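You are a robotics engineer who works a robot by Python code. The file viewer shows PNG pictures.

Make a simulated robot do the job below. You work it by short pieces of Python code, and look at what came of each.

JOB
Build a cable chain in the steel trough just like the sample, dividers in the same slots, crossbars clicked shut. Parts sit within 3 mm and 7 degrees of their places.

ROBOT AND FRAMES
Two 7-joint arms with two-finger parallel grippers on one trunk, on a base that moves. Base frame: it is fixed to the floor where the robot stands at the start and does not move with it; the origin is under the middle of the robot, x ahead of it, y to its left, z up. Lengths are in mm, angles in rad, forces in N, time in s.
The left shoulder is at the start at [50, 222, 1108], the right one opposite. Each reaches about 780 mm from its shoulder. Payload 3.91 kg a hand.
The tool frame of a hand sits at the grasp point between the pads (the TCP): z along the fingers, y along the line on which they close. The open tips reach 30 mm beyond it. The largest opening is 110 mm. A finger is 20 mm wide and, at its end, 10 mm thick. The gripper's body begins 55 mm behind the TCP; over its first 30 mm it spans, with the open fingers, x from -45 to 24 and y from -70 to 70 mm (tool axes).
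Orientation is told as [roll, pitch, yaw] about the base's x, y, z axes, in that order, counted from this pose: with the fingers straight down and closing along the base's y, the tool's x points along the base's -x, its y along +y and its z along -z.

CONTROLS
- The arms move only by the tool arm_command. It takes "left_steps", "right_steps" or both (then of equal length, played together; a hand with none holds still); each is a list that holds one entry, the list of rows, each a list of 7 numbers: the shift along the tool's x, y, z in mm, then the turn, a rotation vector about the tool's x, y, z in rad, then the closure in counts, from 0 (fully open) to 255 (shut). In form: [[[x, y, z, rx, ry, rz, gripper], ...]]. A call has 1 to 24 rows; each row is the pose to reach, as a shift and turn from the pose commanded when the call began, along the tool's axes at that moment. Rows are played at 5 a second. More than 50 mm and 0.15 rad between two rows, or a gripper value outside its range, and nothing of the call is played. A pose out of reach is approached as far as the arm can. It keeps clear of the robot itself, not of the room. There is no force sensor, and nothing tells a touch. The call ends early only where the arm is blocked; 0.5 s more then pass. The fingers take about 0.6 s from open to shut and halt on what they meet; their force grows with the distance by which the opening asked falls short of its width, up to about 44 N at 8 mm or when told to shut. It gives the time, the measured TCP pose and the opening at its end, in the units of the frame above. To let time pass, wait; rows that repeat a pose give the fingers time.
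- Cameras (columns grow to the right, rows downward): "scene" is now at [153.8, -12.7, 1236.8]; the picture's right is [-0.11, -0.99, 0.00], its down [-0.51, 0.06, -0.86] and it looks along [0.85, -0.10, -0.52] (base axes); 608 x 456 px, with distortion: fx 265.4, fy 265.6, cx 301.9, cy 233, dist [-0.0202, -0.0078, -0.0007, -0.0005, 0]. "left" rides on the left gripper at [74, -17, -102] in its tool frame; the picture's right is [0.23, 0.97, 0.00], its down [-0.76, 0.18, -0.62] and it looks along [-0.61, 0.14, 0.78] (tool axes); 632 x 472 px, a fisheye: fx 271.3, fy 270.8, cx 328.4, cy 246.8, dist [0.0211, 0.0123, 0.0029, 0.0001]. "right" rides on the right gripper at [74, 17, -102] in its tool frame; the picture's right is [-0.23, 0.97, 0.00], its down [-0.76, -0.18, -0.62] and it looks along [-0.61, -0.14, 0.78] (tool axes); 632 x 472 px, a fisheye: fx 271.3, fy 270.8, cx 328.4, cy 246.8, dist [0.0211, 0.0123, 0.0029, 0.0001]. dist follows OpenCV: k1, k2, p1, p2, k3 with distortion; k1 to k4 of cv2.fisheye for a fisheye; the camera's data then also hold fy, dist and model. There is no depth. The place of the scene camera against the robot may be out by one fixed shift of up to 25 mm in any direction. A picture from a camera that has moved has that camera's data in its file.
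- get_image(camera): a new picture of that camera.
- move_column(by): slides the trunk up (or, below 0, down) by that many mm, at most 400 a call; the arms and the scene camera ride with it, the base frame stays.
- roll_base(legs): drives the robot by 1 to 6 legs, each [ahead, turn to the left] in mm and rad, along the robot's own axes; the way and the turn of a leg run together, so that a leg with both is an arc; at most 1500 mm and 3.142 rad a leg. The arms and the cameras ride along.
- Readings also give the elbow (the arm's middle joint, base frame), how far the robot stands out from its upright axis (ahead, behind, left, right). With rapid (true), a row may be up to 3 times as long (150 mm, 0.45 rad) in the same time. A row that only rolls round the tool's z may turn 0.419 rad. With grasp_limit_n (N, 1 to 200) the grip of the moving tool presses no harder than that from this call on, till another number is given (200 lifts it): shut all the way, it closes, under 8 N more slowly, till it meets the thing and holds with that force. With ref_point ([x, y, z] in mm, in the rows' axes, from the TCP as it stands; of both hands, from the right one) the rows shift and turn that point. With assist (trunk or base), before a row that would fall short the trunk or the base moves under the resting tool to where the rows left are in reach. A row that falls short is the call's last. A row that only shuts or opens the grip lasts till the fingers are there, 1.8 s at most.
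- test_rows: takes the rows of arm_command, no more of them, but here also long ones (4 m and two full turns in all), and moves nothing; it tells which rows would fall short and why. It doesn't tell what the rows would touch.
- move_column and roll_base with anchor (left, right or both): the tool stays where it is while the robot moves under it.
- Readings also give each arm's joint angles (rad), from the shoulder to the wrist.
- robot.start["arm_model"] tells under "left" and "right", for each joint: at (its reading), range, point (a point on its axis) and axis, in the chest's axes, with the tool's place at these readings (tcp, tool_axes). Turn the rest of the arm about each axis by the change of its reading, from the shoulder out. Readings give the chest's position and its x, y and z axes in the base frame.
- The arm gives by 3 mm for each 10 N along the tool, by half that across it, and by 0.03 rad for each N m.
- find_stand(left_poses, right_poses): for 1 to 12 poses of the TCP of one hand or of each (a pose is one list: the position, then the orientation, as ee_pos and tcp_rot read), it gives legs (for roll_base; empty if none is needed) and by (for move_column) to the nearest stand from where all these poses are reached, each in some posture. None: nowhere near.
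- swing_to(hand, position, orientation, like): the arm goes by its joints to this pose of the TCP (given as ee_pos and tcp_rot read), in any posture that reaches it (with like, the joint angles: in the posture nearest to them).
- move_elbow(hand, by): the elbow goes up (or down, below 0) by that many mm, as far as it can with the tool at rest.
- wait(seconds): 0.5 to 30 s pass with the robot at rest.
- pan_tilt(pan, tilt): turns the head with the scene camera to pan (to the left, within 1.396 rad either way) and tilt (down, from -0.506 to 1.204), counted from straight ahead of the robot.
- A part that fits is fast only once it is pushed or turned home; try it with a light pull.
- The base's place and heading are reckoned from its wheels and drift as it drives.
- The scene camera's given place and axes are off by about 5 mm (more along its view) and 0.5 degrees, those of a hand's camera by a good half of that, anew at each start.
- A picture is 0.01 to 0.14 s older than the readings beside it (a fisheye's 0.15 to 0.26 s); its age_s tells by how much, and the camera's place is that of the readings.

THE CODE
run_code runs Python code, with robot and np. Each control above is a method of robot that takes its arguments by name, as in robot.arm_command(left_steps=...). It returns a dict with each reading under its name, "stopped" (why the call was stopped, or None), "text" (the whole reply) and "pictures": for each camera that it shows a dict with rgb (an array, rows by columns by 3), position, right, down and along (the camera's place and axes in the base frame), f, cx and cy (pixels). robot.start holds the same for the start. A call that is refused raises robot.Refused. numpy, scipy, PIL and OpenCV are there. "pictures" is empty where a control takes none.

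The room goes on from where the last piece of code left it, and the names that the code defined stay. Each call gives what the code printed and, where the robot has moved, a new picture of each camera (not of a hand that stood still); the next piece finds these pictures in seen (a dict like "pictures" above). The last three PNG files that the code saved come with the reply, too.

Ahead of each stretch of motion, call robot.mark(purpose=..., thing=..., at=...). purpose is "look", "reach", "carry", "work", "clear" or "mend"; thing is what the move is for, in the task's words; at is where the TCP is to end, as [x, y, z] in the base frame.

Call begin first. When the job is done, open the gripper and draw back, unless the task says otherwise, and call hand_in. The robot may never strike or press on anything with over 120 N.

Request:
begin()

```text
The code runs in /workdir/runs/start0.
time: 0.0
left_ee_pos: [520.2, 197.6, 1078.9]
left_tcp_rot: [0.001, 0.0, 0.001]
left_finger_gap: 110.0
left_joint angles: [2.035, 0.55, -1.805, 1.255, -1.203, 1.71, -2.456]
left_elbow: [284.2, 359.7, 1222.0]
right_ee_pos: [318.4, -122.2, 1140.3]
right_tcp_rot: [0.002, 0.0, 0.001]
right_finger_gap: 109.8
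right_joint angles: [1.904, 0.607, -1.143, 1.944, -1.044, 2.011, -1.625]
right_elbow: [288.7, -375.7, 1201.2]
trunk travel left (down, up): [-350.0, 132.0]
robot x, y, heading: [-0.6, 1.9, 0.006]
stands out: [568.0, 293.0, 430.0, 445.0]
chest position: [0.3, 0.4, 1108.7]
chest axes: [[1.0, 0.0, 0.0], [0.0, 1.0, 0.0], [0.0, 0.0, 1.0]]
head pan, tilt: [-0.112, 0.541]
at 0 s; pictures: scene, right, left
```

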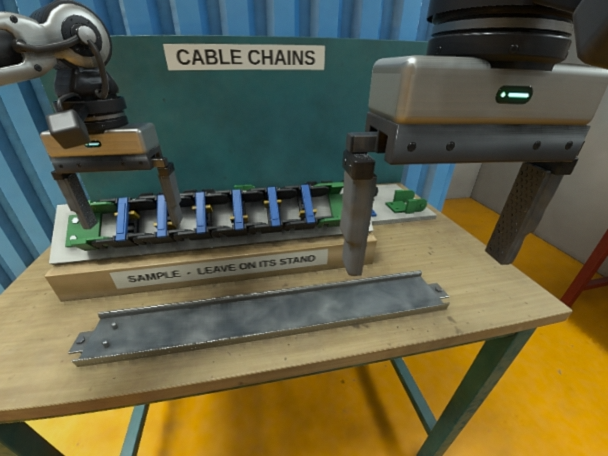

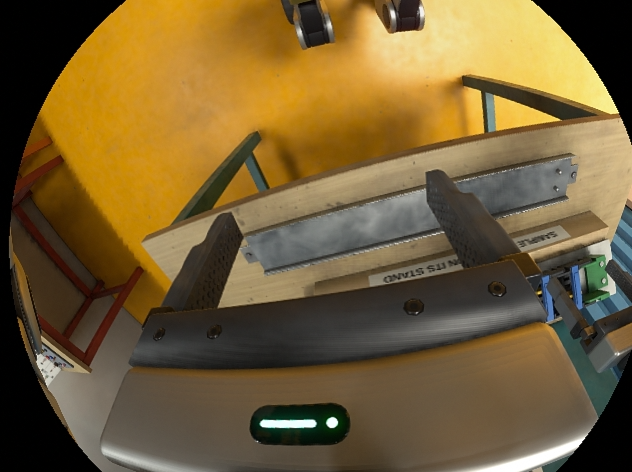

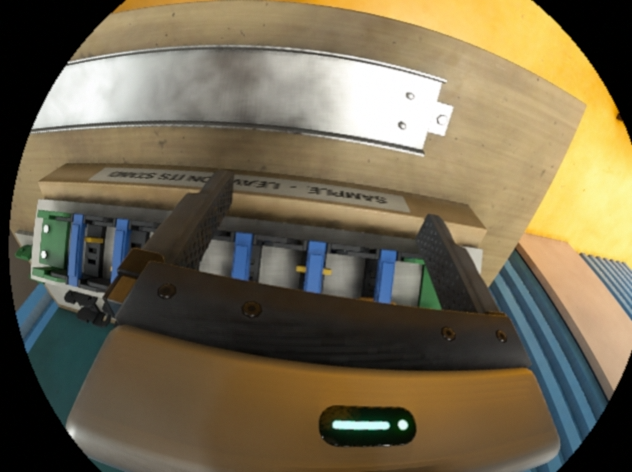

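```python
import numpy as np, cv2, json
from PIL import Image
s=robot.start
print(s.keys())
for k,v in s['pictures'].items():
    print(k,{kk:vv for kk,vv in v.items() if kk!='rgb'})
print(s['arm_model'])
print([m for m in dir(robot) if not m.startswith('_')])
def up(img,box=None,sc=2,name='a.png'):
    if box is not None:
        x0,y0,x1,y1=box; img=img[y0:y1,x0:x1]
    im=cv2.resize(np.ascontiguousarray(img),None,fx=sc,fy=sc,interpolation=cv2.INTER_CUBIC)
    Image.fromarray(im).save(name)
up(s['pictures']['scene']['rgb'],(30,150,470,380),3,'a.png')
up(s['pictures']['left']['rgb'],(0,130,520,360),3,'b.png')
```

```text
dict_keys(['stopped', 'text', 'time', 'left_ee_pos', 'left_tcp_rot', 'left_finger_gap', 'left_joint angles', 'left_elbow', 'right_ee_pos', 'right_tcp_rot', 'right_finger_gap', 'right_joint angles', 'right_elbow', 'trunk travel left (down, up)', 'robot x, y, heading', 'stands out', 'chest position', 'chest axes', 'head pan, tilt', 'pictures', 'arm_model'])
scene {'position': array([ 153.8,  -12.7, 1236.8]), 'right': array([-0.1115, -0.9938,  0.    ]), 'down': array([-0.5125,  0.0575, -0.8568]), 'along': array([ 0.8514, -0.0955, -0.5157]), 'f': 265.4, 'cx': 301.9, 'cy': 233.0, 'fy': 265.6, 'dist': array([-0.0202, -0.0078, -0.0007, -0.0005,  0.    ]), 'model': 'radial', 'age_s': 0.118}
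right {'position': array([ 246.7, -104.1, 1244.1]), 'right': array([ 2.277e-01,  9.737e-01, -7.000e-04]), 'down': array([ 0.762 , -0.1777,  0.6227]), 'along': array([ 0.6063, -0.1423, -0.7825]), 'f': 271.3, 'cx': 328.4, 'cy': 246.8, 'fy': 270.8, 'dist': array([0.0211, 0.0123, 0.0029, 0.0001]), 'model': 'fisheye', 'age_s': 0.22}
left {'position': array([ 447.2,  179.5, 1180.4]), 'right': array([-0.2286,  0.9735, -0.0017]), 'down': array([0.7618, 0.18  , 0.6224]), 'along': array([ 0.6062,  0.141 , -0.7827]), 'f': 271.3, 'cx': 328.4, 'cy': 246.8, 'fy': 270.8, 'dist': array([0.0211, 0.0123, 0.0029, 0.0001]), 'model': 'fisheye', 'age_s': 0.165}
{'left': {'at': [2.03505, 0.55065, -1.8038, 1.25576, -1.20306, 1.70972, -2.4555], 'range': [[-1.15192, 2.96706], [-0.40143, 2.56563], [-2.56563, 2.56563], [0.03491, 2.51327], [-2.86234, 2.86234], [-2.00713, 2.00713], [-3.00197, 3.00197]], 'point': [[50.0, 157.8, 0.0], [50.0, 222.2, 0.0], [118.0, 269.0, 34.1], [287.9, 361.4, 114.0], [369.7, 318.7, 133.9], [519.9, 196.1, 161.0], [519.9, 196.1, 106.0]], 'axis': [[0.0, -1.0, 0.0], [-0.4478, 0.0, 0.8941], [-0.762, -0.5232, -0.3816], [0.3276, 0.1968, -0.9241], [-0.7672, 0.6262, -0.1386], [0.6323, 0.7747, 0.0002], [-0.0003, 0.0, 1.0]], 'slides': [False, False, False, False, False, False, False], 'tcp': [520.0, 196.1, -29.0], 'tool_axes': [[-1.0, -0.0016, -0.0003], [-0.0016, 1.0, 0.0], [0.0003, 0.0, -1.0]]}, 'right': {'at': [1.90415, 0.60755, -1.14319, 1.9443, -1.04388, 2.00992, -1.6242], 'range': [[-1.15192, 2.96706], [-0.40143, 2.56563], [-2.56563, 2.56563], [0.03491, 2.51327], [-2.86234, 2.86234], [-2.00713, 2.00713], [-3.00197, 3.00197]], 'point': [[50.0, -157.8, 0.0], [50.0, -222.2, 0.0], [119.3, -273.2, 24.0], [288.0, -377.2, 91.2], [309.4, -299.1, 139.4], [318.8, -122.0, 222.7], [318.8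, -122.0, 167.7]], 'axis': [[0.0, -1.0, 0.0], [0.3272, 0.0, -0.945], [0.7759, -0.5709, 0.2686], [-0.5214, -0.3405, 0.7824], [0.0476, 0.9039, 0.4251], [-0.9986, 0.0526, 0.0001], [-0.0001, -0.0002, -1.0]], 'slides': [False, False, False, False, False, False, False], 'tcp': [318.7, -122.1, 32.7], 'tool_axes': [[-1.0, -0.0007, 0.0001], [-0.0007, 1.0, -0.0002], [-0.0001, -0.0002, -1.0]]}}
['Refused', 'start']
at 0 s; pictures: a.png, b.png
```

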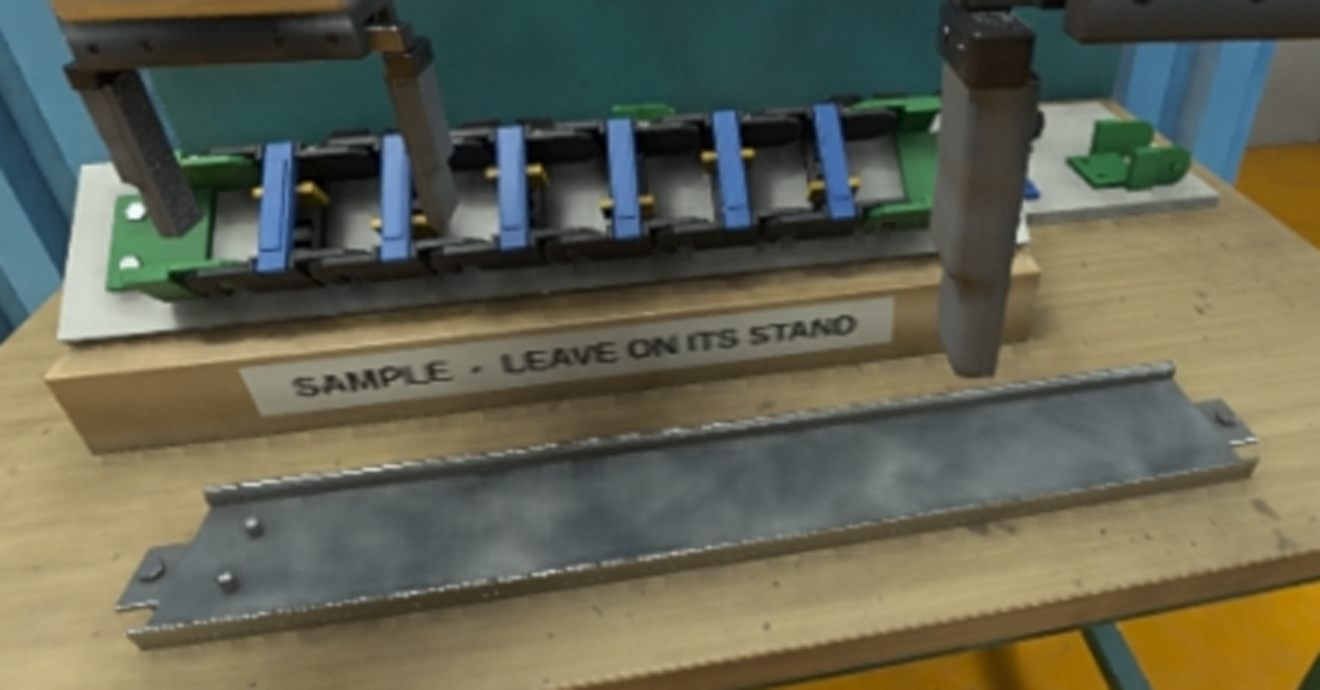

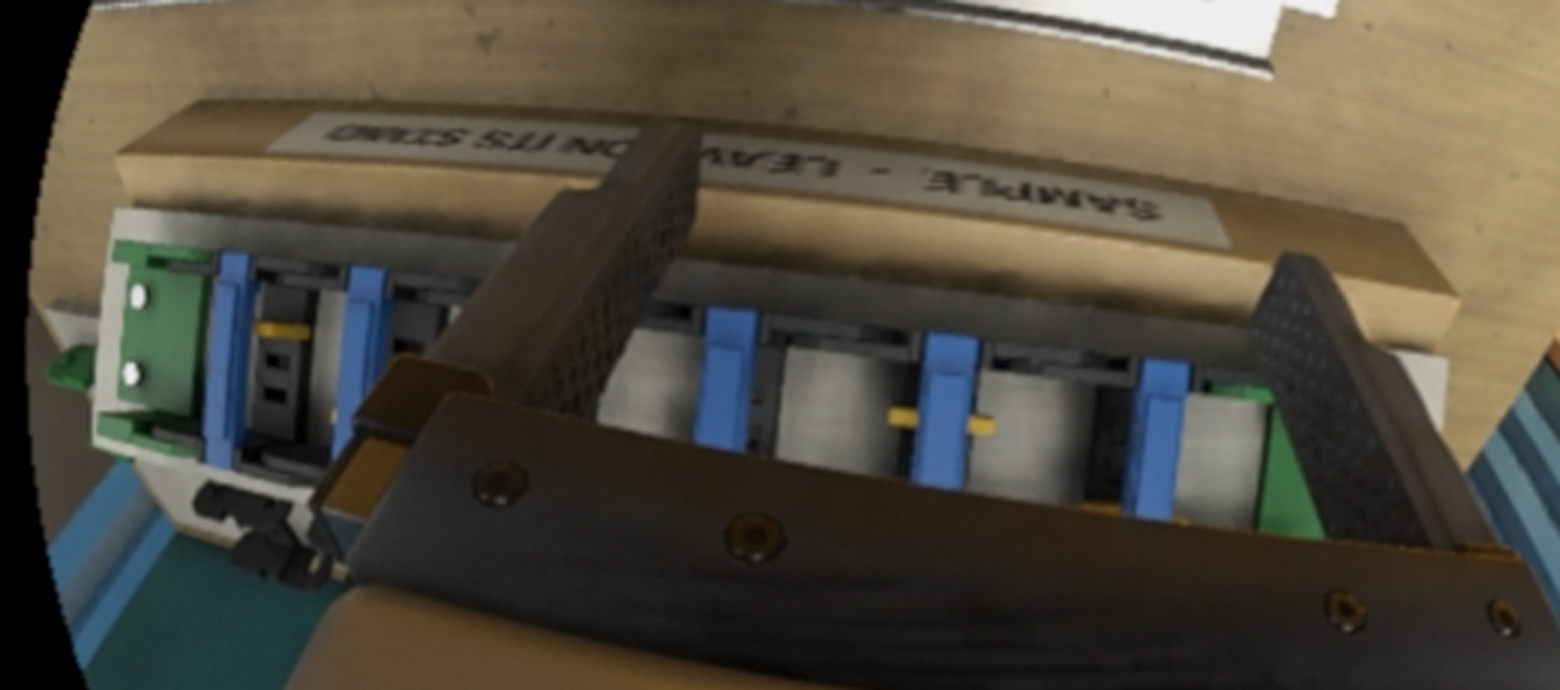

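```python
from scipy.spatial.transform import Rotation as Rot
from scipy.optimize import least_squares
np.set_printoptions(precision=2,suppress=True,linewidth=160)
def Kof(p): return np.array([[p['f'],0,p['cx']],[0,p.get('fy',p['f']),p['cy']],[0,0,1.]])
def Rof(p): return np.array([p['right'],p['down'],p['along']]).T
def ray(p,uv):
    uv=np.asarray(uv,float).reshape(-1,1,2)
    if p['model']=='fisheye':
        xd=(uv[:,0,0]-p['cx'])/p['f']; yd=(uv[:,0,1]-p['cy'])/p['fy']
        rd=np.hypot(xd,yd); th=rd.copy(); k=p['dist']
        for _ in range(20):
            f=th*(1+k[0]*th**2+k[1]*th**4+k[2]*th**6+k[3]*th**8)-rd
            df=1+3*k[0]*th**2+5*k[1]*th**4+7*k[2]*th**6+9*k[3]*th**8
            th=th-f/df
        sc=np.sin(th)/np.maximum(rd,1e-12)
        d=np.c_[xd*sc,yd*sc,np.cos(th)]
    else:
        n=cv2.undistortPointsIter(uv,Kof(p),np.array(p['dist'],float),None,None,(cv2.TERM_CRITERIA_COUNT|cv2.TERM_CRITERIA_EPS,50,1e-10))[:,0]
        d=np.c_[n,np.ones(len(n))]; d/=np.linalg.norm(d,axis=1)[:,None]
    return d@Rof(p).T
def proj(p,P):
    P=np.asarray(P,float); sh=P.shape[:-1]; P=P.reshape(-1,3)
    c=(P-p['position'])@Rof(p); k=p['dist']
    if p['model']=='fisheye':
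        r=np.hypot(c[:,0],c[:,1]); th=np.arctan2(r,c[:,2])
        rd=th*(1+k[0]*th**2+k[1]*th**4+k[2]*th**6+k[3]*th**8)
        x=c[:,0]/np.maximum(r,1e-12)*rd; y=c[:,1]/np.maximum(r,1e-12)*rd
    else:
        a=c[:,0]/c[:,2]; b=c[:,1]/c[:,2]; r2=a*a+b*b
        g=1+k[0]*r2+k[1]*r2**2+k[4]*r2**3
        x=a*g+2*k[2]*a*b+k[3]*(r2+2*a*a); y=b*g+k[2]*(r2+2*b*b)+2*k[3]*a*b
        bad=(c[:,2]<=0)|(r2>3.5); x[bad]=-99;y[bad]=-99
    return np.c_[p['f']*x+p['cx'],p['fy']*y+p['cy']].reshape(sh+(2,))
def onz(p,uv,z):
    d=ray(p,uv); t=(z-p['position'][2])/d[:,2]
    return (p['position']+d*t[:,None]).squeeze()
def tri(obs):
    A=np.zeros((3,3));b=np.zeros(3)
    for p,uv in obs:
        d=ray(p,uv)[0]; M=np.eye(3)-np.outer(d,d); A+=M;b+=M@p['position']
    X=np.linalg.solve(A,b)
    return X,[round(float(np.linalg.norm(proj(p,X)-uv)),1) for p,uv in obs]
P0=s['pictures']; S,L,R=P0['scene'],P0['left'],P0['right']
def f3(u,v): return (30+u/3-.33,150+v/3-.33)
print('pin near',tri([(S,f3(225,580)),(L,(410,96)),(R,(557,171))]))
print('pin far',tri([(S,f3(252,525)),(L,(402,125)),(R,(556,189))]))
print('bolt L',tri([(S,f3(150,568)),(L,(441,119)),(R,(573,174))]))
print('bolt R',tri([(S,f3(1224,415)),(R,(249,256))]))
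print('stand FL top',tri([(S,f3(47,378)),(L,(1460/3,130+298/3))]))
print('stand FR top',tri([(S,f3(1040,265)),(L,(117/3,130+155/3))]))
print('stand FL bot',tri([(S,f3(95,452)),(L,(1405/3,130+225/3))]))
print('table FR',tri([(S,(571,310)),(R,(142,241))]))
```

```text
pin near (array([460.15, 275.79, 864.42]), [1.1, 1.4, 1.5])
pin far (array([495.22, 276.85, 868.87]), [1.2, 1.1, 1.7])
bolt L (array([472.76, 323.11, 863.05]), [1.0, 0.6, 0.9])
bolt R (array([ 519.18, -323.34,  871.47]), [2.7, 2.6])
stand FL top (array([571.94, 417.03, 923.09]), [0.1, 0.1])
stand FR top (array([ 630.79, -231.84,  919.6 ]), [1.7, 2.4])
stand FL bot (array([572.46, 417.62, 860.07]), [0.4, 0.4])
table FR (array([ 437.79, -553.42,  860.52]), [3.8, 2.5])
at 0 s; pictures: none, as the robot has not moved
```

```python
def ortho(p,z,x0,x1,y0,y1,res=1.0,name=None,grid=50):
    xs=np.arange(x1,x0,-res); ys=np.arange(y1,y0,-res)
    X,Y=np.meshgrid(xs,ys,indexing='ij')
    uv=proj(p,np.stack([X,Y,np.full_like(X,z)],-1)).astype(np.float32)
    im=cv2.remap(np.ascontiguousarray(p['rgb']),uv[...,0],uv[...,1],cv2.INTER_CUBIC)
    if grid:
        for x in np.arange(np.ceil(x0/grid)*grid,x1,grid):
            r=int(round((x1-x)/res)); cv2.line(im,(0,r),(8,r),(255,0,0),1); cv2.putText(im,str(int(x)),(10,r+4),0,0.4,(255,0,0),1)
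        for y in np.arange(np.ceil(y0/grid)*grid,y1,grid):
            c=int(round((y1-y)/res)); cv2.line(im,(c,0),(c,8),(255,0,0),1); cv2.putText(im,str(int(y)),(c-12,20),0,0.4,(255,0,0),1)
    if name: Image.fromarray(im).save(name)
    return im
ortho(S,860,300,1200,-700,650,1.0,'a.png');
up(S['rgb'],(200,150,470,260),5,'b.png')
up(L['rgb'],(0,190,160,350),6,'c.png')
```

```text
at 0 s; pictures: a.png, b.png, c.png
```

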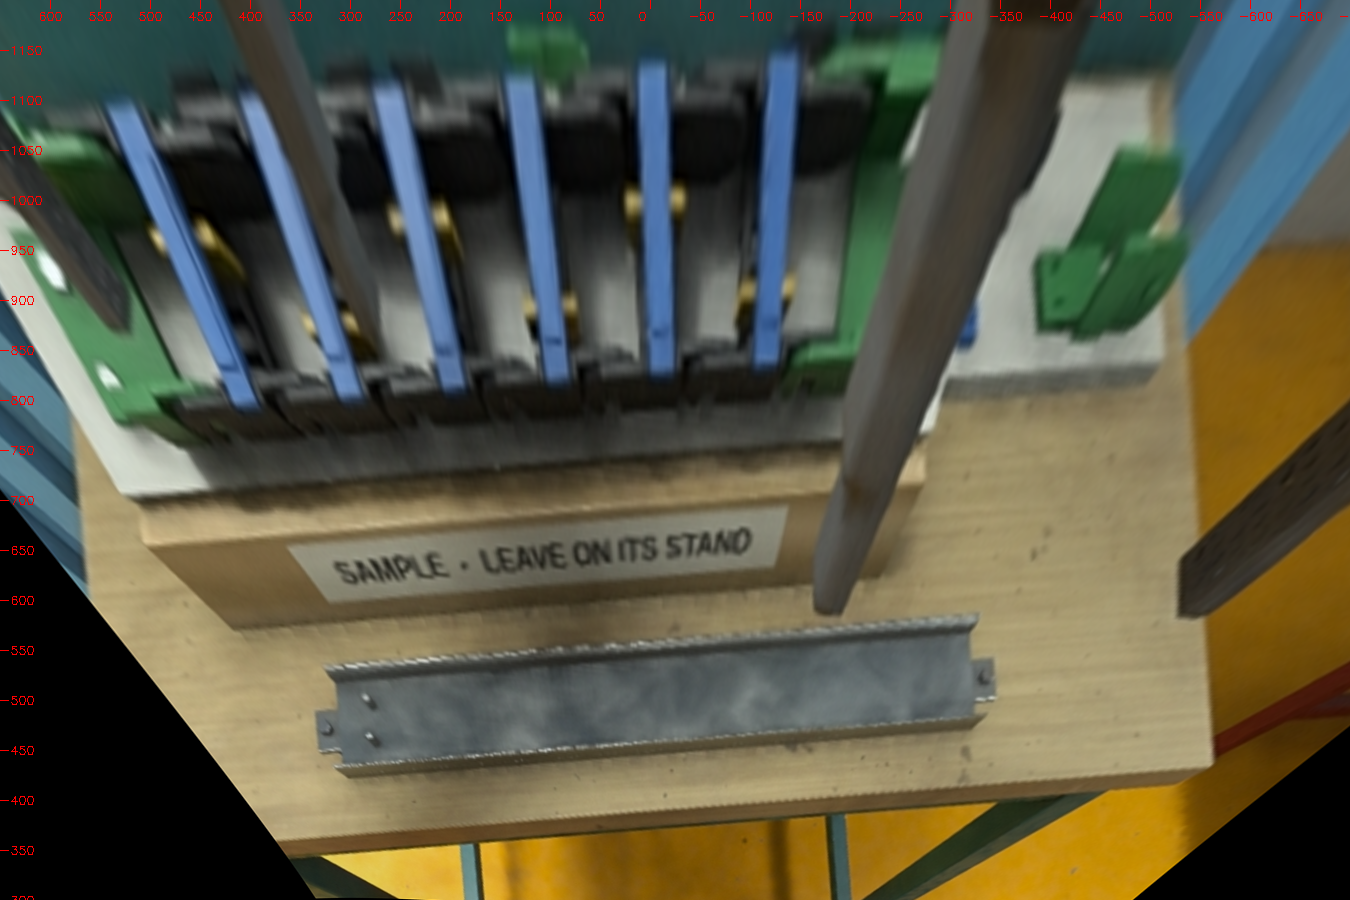

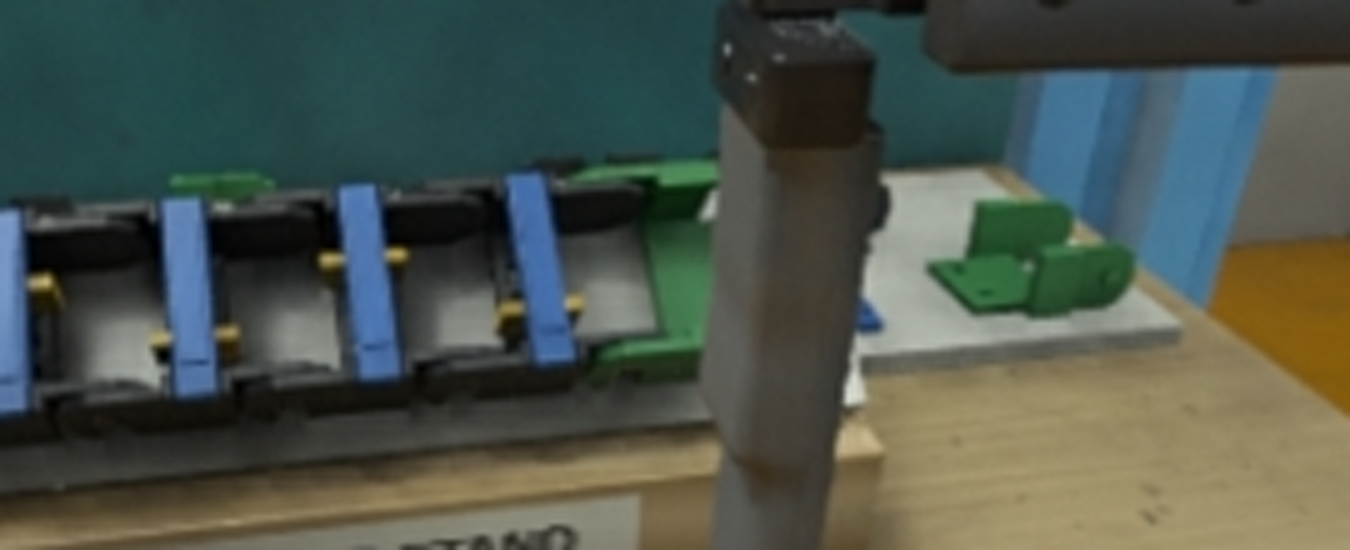

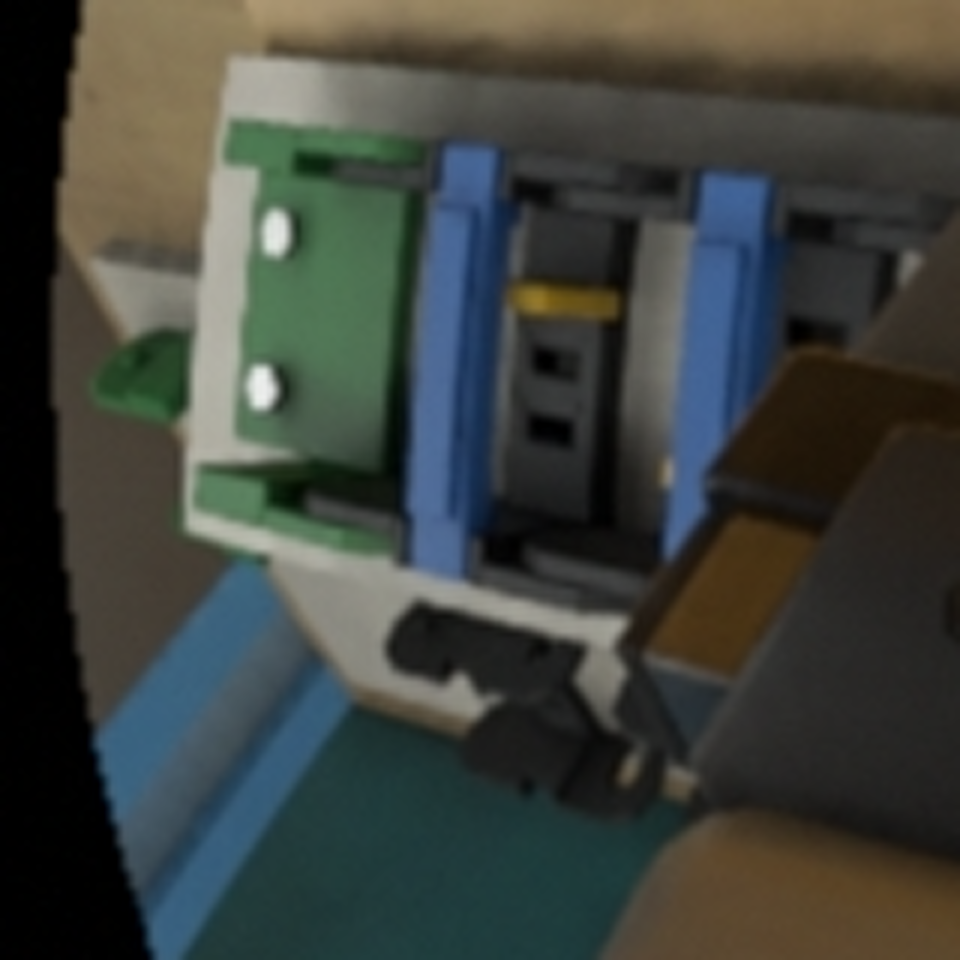

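```python
print(onz(R,[(315,35),(405,15)],40))
for x in (800,850,900,950,1000,1050):
  for pitch in (0,-0.5):
    try:
        r=robot.find_stand(right_poses=[[x,-100,900,0,pitch,0.08]])
        print(x,pitch,r['text'])
    except Exception as e: print(x,'ERR',e)
```

```text
[[ 120.34 -129.99   40.  ]
 [ 100.56  241.74   40.  ]]
800 0 legs: [[0.0, 0.321], [237.2, 0.0], [0.0, -0.059]]
by: 0.0
800 -0.5 legs: [[225.0, 0.0]]
by: 0.0
850 0 legs: [[225.0, 0.0], [0.0, 0.524]]
by: 0.0
850 -0.5 legs: [[225.0, 0.0], [0.0, 0.262]]
by: 0.0
900 0 legs: [[0.0, -0.588], [270.4, 0.0], [0.0, 2.159]]
by: 0.0
900 -0.5 legs: [[225.0, 0.0], [0.0, 0.524]]
by: 0.0
950 0 legs: [[0.0, -0.588], [270.4, 0.0], [0.0, 2.159]]
by: 0.0
950 -0.5 legs: [[225.0, 0.0], [0.0, 0.524]]
by: 0.0
1000 0 legs: [[0.0, -0.588], [270.4, 0.0], [0.0, 2.159]]
by: 0.0
1000 -0.5 legs: [[0.0, -0.588], [270.4, 0.0], [0.0, 2.159]]
by: 0.0
1050 0 legs: None
by: None
1050 -0.5 legs: [[0.0, -0.588], [270.4, 0.0], [0.0, 2.159]]
by: 0.0
at 0 s; pictures: scene
```

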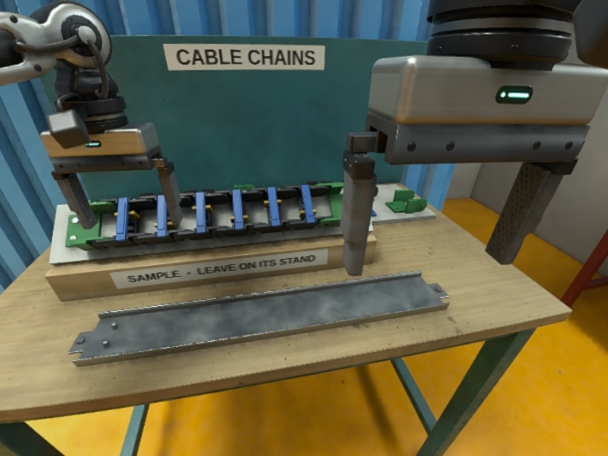

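```python
up(R['rgb'],(500,200,632,340),7,'a.png')
up(S['rgb'],(40,180,200,300),7,'b.png')
up(L['rgb'],(280,200,500,330),6,'c.png')
```

```text
at 0 s; pictures: a.png, b.png, c.png
```

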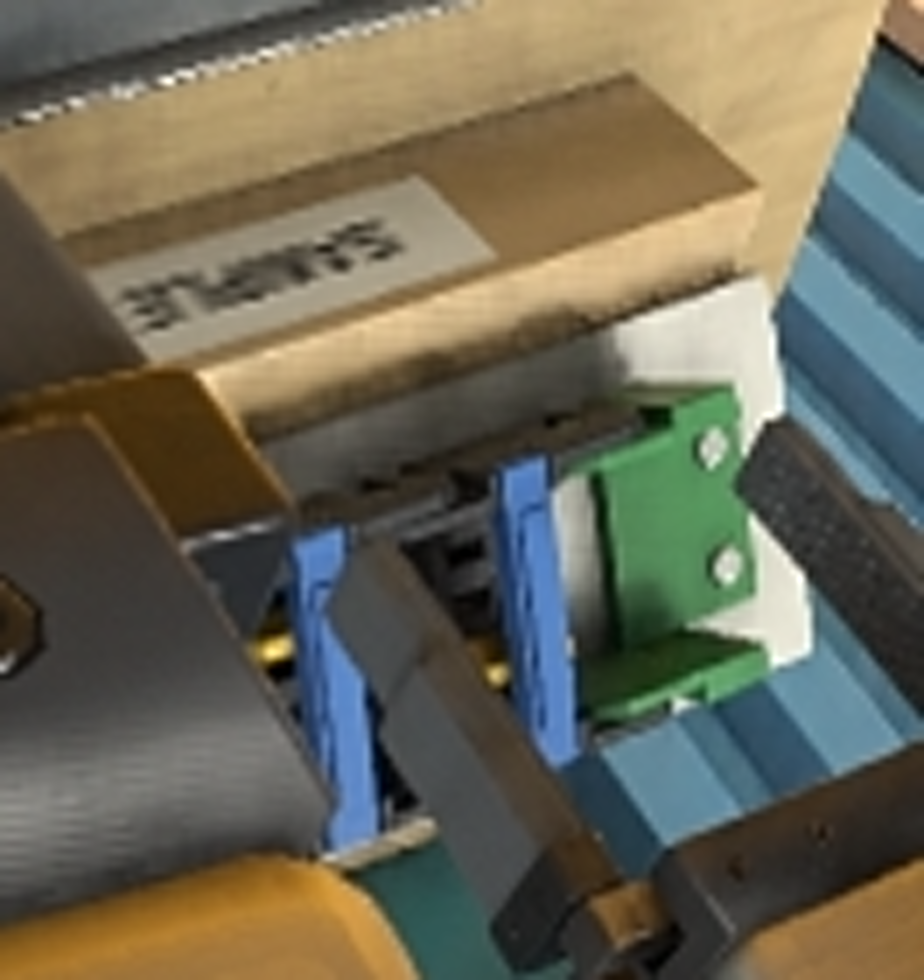

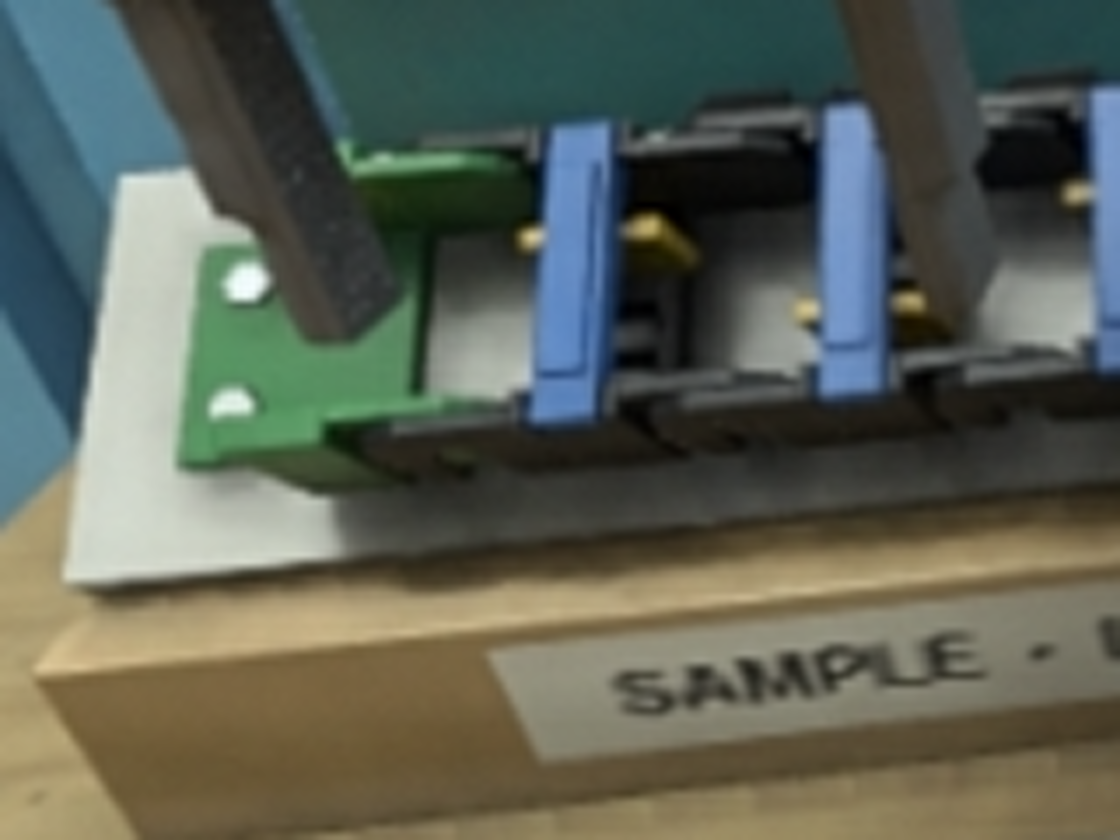

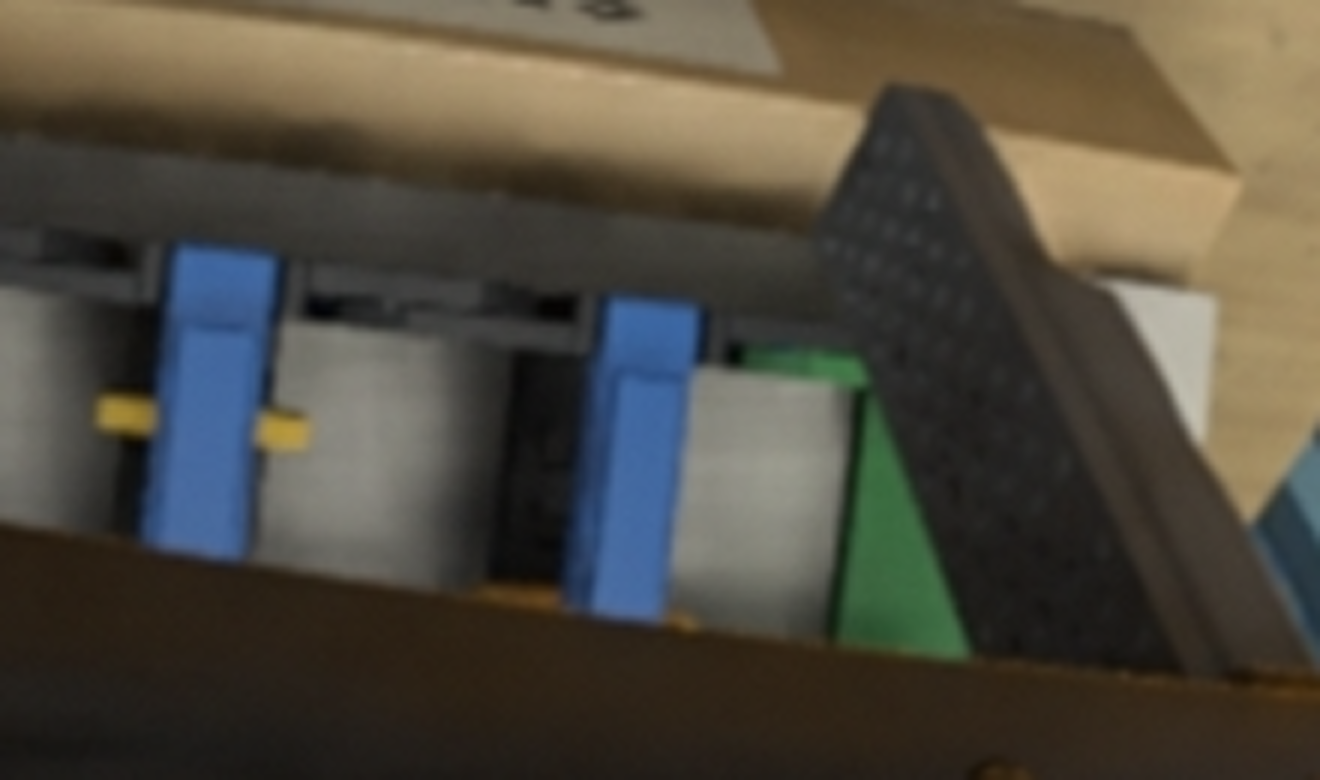

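```python
def px(box,sc): return lambda u,v:(box[0]+(u+.5)/sc-.5,box[1]+(v+.5)/sc-.5)
fr=px((500,200),7);fs=px((40,180),7);fl=px((280,200),6)
print('board FL',tri([(S,fs(64,582)),(L,fl(1217,293)),(R,fr(766,276))]))
print('board BL',tri([(S,fs(118,174)),(R,fr(812,652))]))
print('screw near',tri([(S,fs(232,405)),(R,fr(712,447))]))
print('screw far',tri([(S,fs(246,283)),(R,fr(727,567))]))
print('bar1 near',tri([(S,fs(562,422)),(L,fl(654,300)),(R,fr(525,461))]))
print('bar1 far',tri([(S,fs(582,124)),(R,fr(562,762))]))
print('bar2 near',tri([(S,fs(853,395)),(L,fl(227,250)),(R,fr(318,535))]))
```

```text
board FL (array([594.86, 417.42, 936.69]), [1.2, 1.2, 1.2])
board BL (array([ 705.68,  444.69, 1005.38]), [0.7, 0.7])
screw near (array([637.91, 389.27, 962.96]), [0.3, 0.3])
screw far (array([667.7 , 393.1 , 986.37]), [0.3, 0.3])
bar1 near (array([595.06, 273.93, 977.87]), [0.3, 1.0, 0.8])
bar1 far (array([ 659.24,  278.84, 1033.59]), [0.3, 0.3])
bar2 near (array([602.5 , 203.71, 976.72]), [0.8, 1.7, 1.0])
at 0 s; pictures: none, as the robot has not moved
```

```python
R0=np.diag([-1.,1,-1])
def RM(rpy): return Rot.from_euler('xyz',rpy).as_matrix()@R0
def RPY(M): return Rot.from_matrix(M@R0.T).as_euler('xyz')
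def Rz(a): return Rot.from_euler('z',a).as_matrix()
st={'r':s}
cmd={h:[np.array(s[h+'_ee_pos'],float),RM(s[h+'_tcp_rot'])] for h in('left','right')}
grip={'left':0,'right':0}
def meas(h): r=st['r']; return np.array(r[h+'_ee_pos'],float),RM(r[h+'_tcp_rot'])
def resync(h=None):
    for k in ([h] if h else ['left','right']): cmd[k]=list(meas(k))
def show(r=None):
    r=r or st['r']
    print('t',r['time'],'stopped',r['stopped'],'base',r['robot x, y, heading'],'chest',r['chest position'])
    for h in('left','right'):
        print(' ',h,r[h+'_ee_pos'],r[h+'_tcp_rot'],'gap',r[h+'_finger_gap'],'q',r[h+'_joint angles'],'elb',r[h+'_elbow'],'err',np.array(r[h+'_ee_pos'])-cmd[h][0])
def G(mm): return float(np.clip(255*(1-mm/110.),0,255))
def torows(h,poses):
    p0,M0=cmd[h]; rows=[]
    for p,M,g in poses:
        rows.append([float(v) for v in list(M0.T@(p-p0))+list(Rot.from_matrix(M0.T@M).as_rotvec())]+[float(g)])
    return rows
def path(h,wps,v=42,w=0.13,n=None,blend=25,ease=True,start=None):
    """wps: list of (pos,M,grip). smooth path from commanded pose"""
    p0,M0,g0=start if start is not None else (cmd[h][0],cmd[h][1],grip[h])
    pts=[(p0,M0,g0)]
    for p,M,g in wps:
        pts.append((np.array(p,float) if p is not None else pts[-1][0],pts[-1][1] if M is None else (RM(M) if np.ndim(M)==1 else M),pts[-1][2] if g is None else g))
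    # dense sample, parameter = rows
    T=[0];D=[pts[0]]
    for a,b in zip(pts[:-1],pts[1:]):
        rv=Rot.from_matrix(a[1].T@b[1]).as_rotvec()
        L_=max(np.linalg.norm(b[0]-a[0])/v,np.linalg.norm(rv)/w,1e-3); m=int(L_*20)+1; t0=T[-1]
        for i in range(1,m+1):
            f=i/m; T.append(t0+L_*f); D.append((a[0]+(b[0]-a[0])*f,a[1]@Rot.from_rotvec(rv*f).as_matrix(),a[2]+(b[2]-a[2])*f))
    T=np.array(T); Pp=np.array([d[0] for d in D])
    if blend and len(wps)>1:
        bw=blend/v; Q=Pp.copy()
        for i in range(len(T)):
            b_=min(bw,T[i],T[-1]-T[i])
            if b_>1e-6:
                tt=np.linspace(T[i]-b_,T[i]+b_,11); Q[i]=[np.interp(tt,T,Pp[:,k]).mean() for k in range(3)]
        Pp=Q
    N=n or max(1,int(np.ceil(T[-1]+(1.0 if ease and T[-1]>1 else 0))))
    if ease and N>=3:
        wv=np.ones(N); wv[0]=.6; wv[-1]=.4; fs_=np.cumsum(wv)/wv.sum()
    else: fs_=np.arange(1,N+1)/N
    out=[]
    for f in fs_:
        t=f*T[-1]; i=int(np.clip(np.searchsorted(T,t),1,len(T)-1)); a=(t-T[i-1])/(T[i]-T[i-1])
        rv=Rot.from_matrix(D[i-1][1].T@D[i][1]).as_rotvec()
        out.append((Pp[i-1]+(Pp[i]-Pp[i-1])*a,D[i-1][1]@Rot.from_rotvec(rv*a).as_matrix(),D[i-1][2]+(D[i][2]-D[i-1][2])*a))
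    return out
def play(poses,**kw):
    N=max(len(v) for v in poses.values())
    for h in poses: poses[h]=poses[h]+[poses[h][-1]]*(N-len(poses[h]))
    nch=int(np.ceil(N/24)); sz=int(np.ceil(N/nch))
    for i in range(0,N,sz):
        a={h+'_steps':[torows(h,poses[h][i:i+sz])] for h in poses}
        r=robot.arm_command(**a,**kw); st['r']=r
        for h in poses:
            p,M,g=poses[h][i:i+sz][-1]; cmd[h]=[p.copy(),M.copy()]; grip[h]=g
        if r['stopped']:
            print('STOPPED',r['stopped']); print(r['text'][:600]); 
            for h in poses: resync(h)
            return r
    return r
def go(h,wps,kw={},**k): return play({h:path(h,wps,**k)},**kw)
def go2(wl,wr,**k):
    N=max(len(path('left',wl,**k)),len(path('right',wr,**k)))
    return play({'left':path('left',wl,n=N,**k),'right':path('right',wr,n=N,**k)})
def test(h,wps,**k):
    ps=path(h,wps,**k)
    if len(ps)>24: ps=[ps[int(round(i))] for i in np.linspace(0,len(ps)-1,24)]
    return robot.test_rows(**{h+'_steps':[torows(h,ps)]})['text']
def column(by,**k):
    st['r']=robot.move_column(by=by,**k); resync(); return st['r']
def roll(legs,**k):
    st['r']=robot.roll_base(legs=legs,**k); resync(); return st['r']
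def head(p,t):
    st['r']=robot.pan_tilt(pan=p,tilt=t); return st['r']
def pic(c):
    r=robot.get_image(camera=c); return r['pictures'][c]
robot.mark(purpose='look',thing='chain parts on the mat behind the sample',at=[720,250,1205])
column(125); show()
roll([[200,0.075]]); show()
print(st['r']['text'])
print(test('left',[([740,400,1160],[0,-0.3,-0.3],0)]))
print(test('right',[([760,-340,1160],[0,-0.3,0.3],0)]))
```

```text
t 2.1 stopped None base [-0.6, 1.9, 0.006] chest [1.1, -0.6, 1231.6]
  left [519.0, 196.2, 1202.3] [0.001, 0.0, 0.001] gap 110.0 q [2.035, 0.552, -1.806, 1.257, -1.203, 1.709, -2.456] elb [286.8, 360.7, 1347.5] err [0. 0. 0.]
  right [318.9, -121.9, 1264.5] [0.002, 0.0, 0.001] gap 109.8 q [1.904, 0.609, -1.147, 1.946, -1.044, 2.007, -1.625] elb [289.8, -378.2, 1325.2] err [0. 0. 0.]
t 4.0 stopped None base [199.7, 8.9, 0.081] chest [197.0, 6.3, 1231.9]
  left [701.7, 242.3, 1204.4] [-0.001, -0.001, 0.079] gap 110.0 q [2.035, 0.55, -1.805, 1.257, -1.203, 1.709, -2.456] elb [458.2, 389.1, 1346.4] err [0. 0. 0.]
  right [525.8, -90.7, 1265.4] [-0.001, -0.002, 0.078] gap 109.8 q [1.906, 0.607, -1.145, 1.944, -1.044, 2.009, -1.625] elb [514.3, -347.1, 1324.8] err [0. 0. 0.]
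time: 4.0
left_ee_pos: [701.7, 242.3, 1204.4]
left_tcp_rot: [-0.001, -0.001, 0.079]
left_finger_gap: 110.0
left_joint angles: [2.035, 0.55, -1.805, 1.257, -1.203, 1.709, -2.456]
left_elbow: [458.2, 389.1, 1346.4]
right_ee_pos: [525.8, -90.7, 1265.4]
right_tcp_rot: [-0.001, -0.002, 0.078]
right_finger_gap: 109.8
right_joint angles: [1.906, 0.607, -1.145, 1.944, -1.044, 2.009, -1.625]
right_elbow: [514.3, -347.1, 1324.8]
trunk travel left (down, up): [-475.0, 7.0]
robot x, y, heading: [199.7, 8.9, 0.081]
stands out: [568.0, 293.0, 430.0, 445.0]
chest position: [197.0, 6.3, 1231.9]
chest axes: [[0.997, 0.0778, -0.0004], [-0.0778, 0.997, -0.0001], [0.0004, 0.0001, 1.0]]
head pan, tilt: [-0.112, 0.543]
left hand would fall short: row 5, 6 (row 5: joint 7 at its end (1 is at the shoulder); short by 21.0 mm and 0.052 rad; another posture of the arm reaches the last pose; with assist the robot looks for a place from which the rows are in reach)
right hand would fall short: row 10 (row 10: joint 7 at its end (1 is at the shoulder); short by 6.0 mm and 0.0 rad; another posture of the arm reaches the last pose; with assist the robot looks for a place from which the rows are in reach)
at 4 s; pictures: scene, right, left
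```

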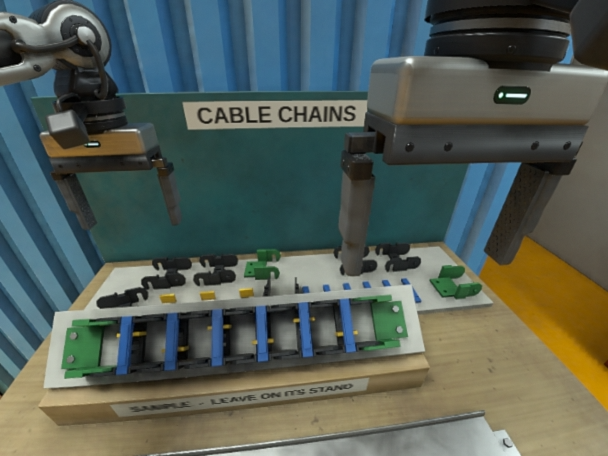

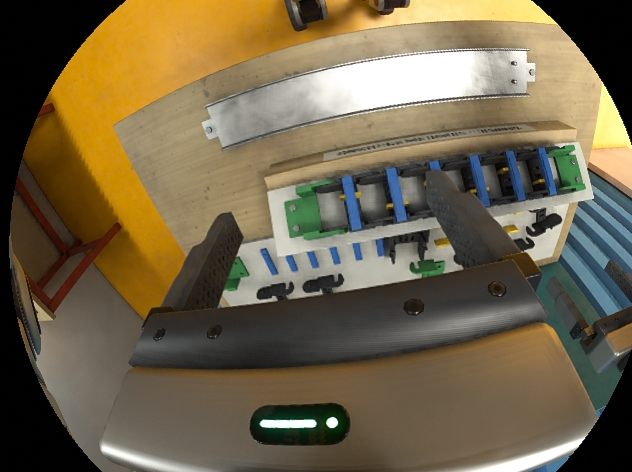

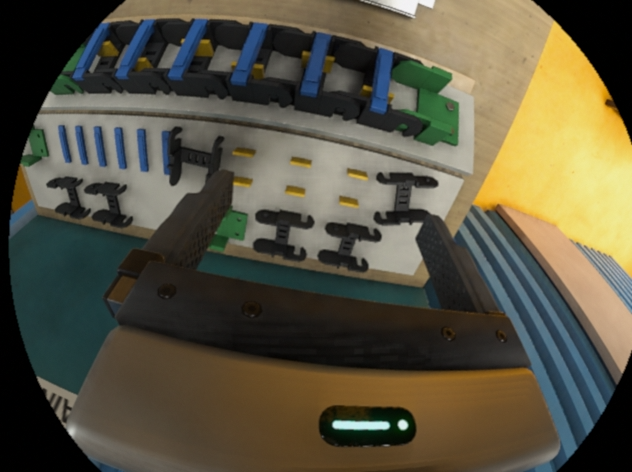

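```python
P1=dict(seen); S1,L1,R1=P1['scene'],P1['left'],P1['right']
up(S1['rgb'],(40,235,500,400),3.4,'a.png')
up(L1['rgb'],(200,20,480,290),5,'b.png')
up(L1['rgb'],(10,10,260,260),5,'c.png')
```

```text
at 4 s; pictures: a.png, b.png, c.png
```

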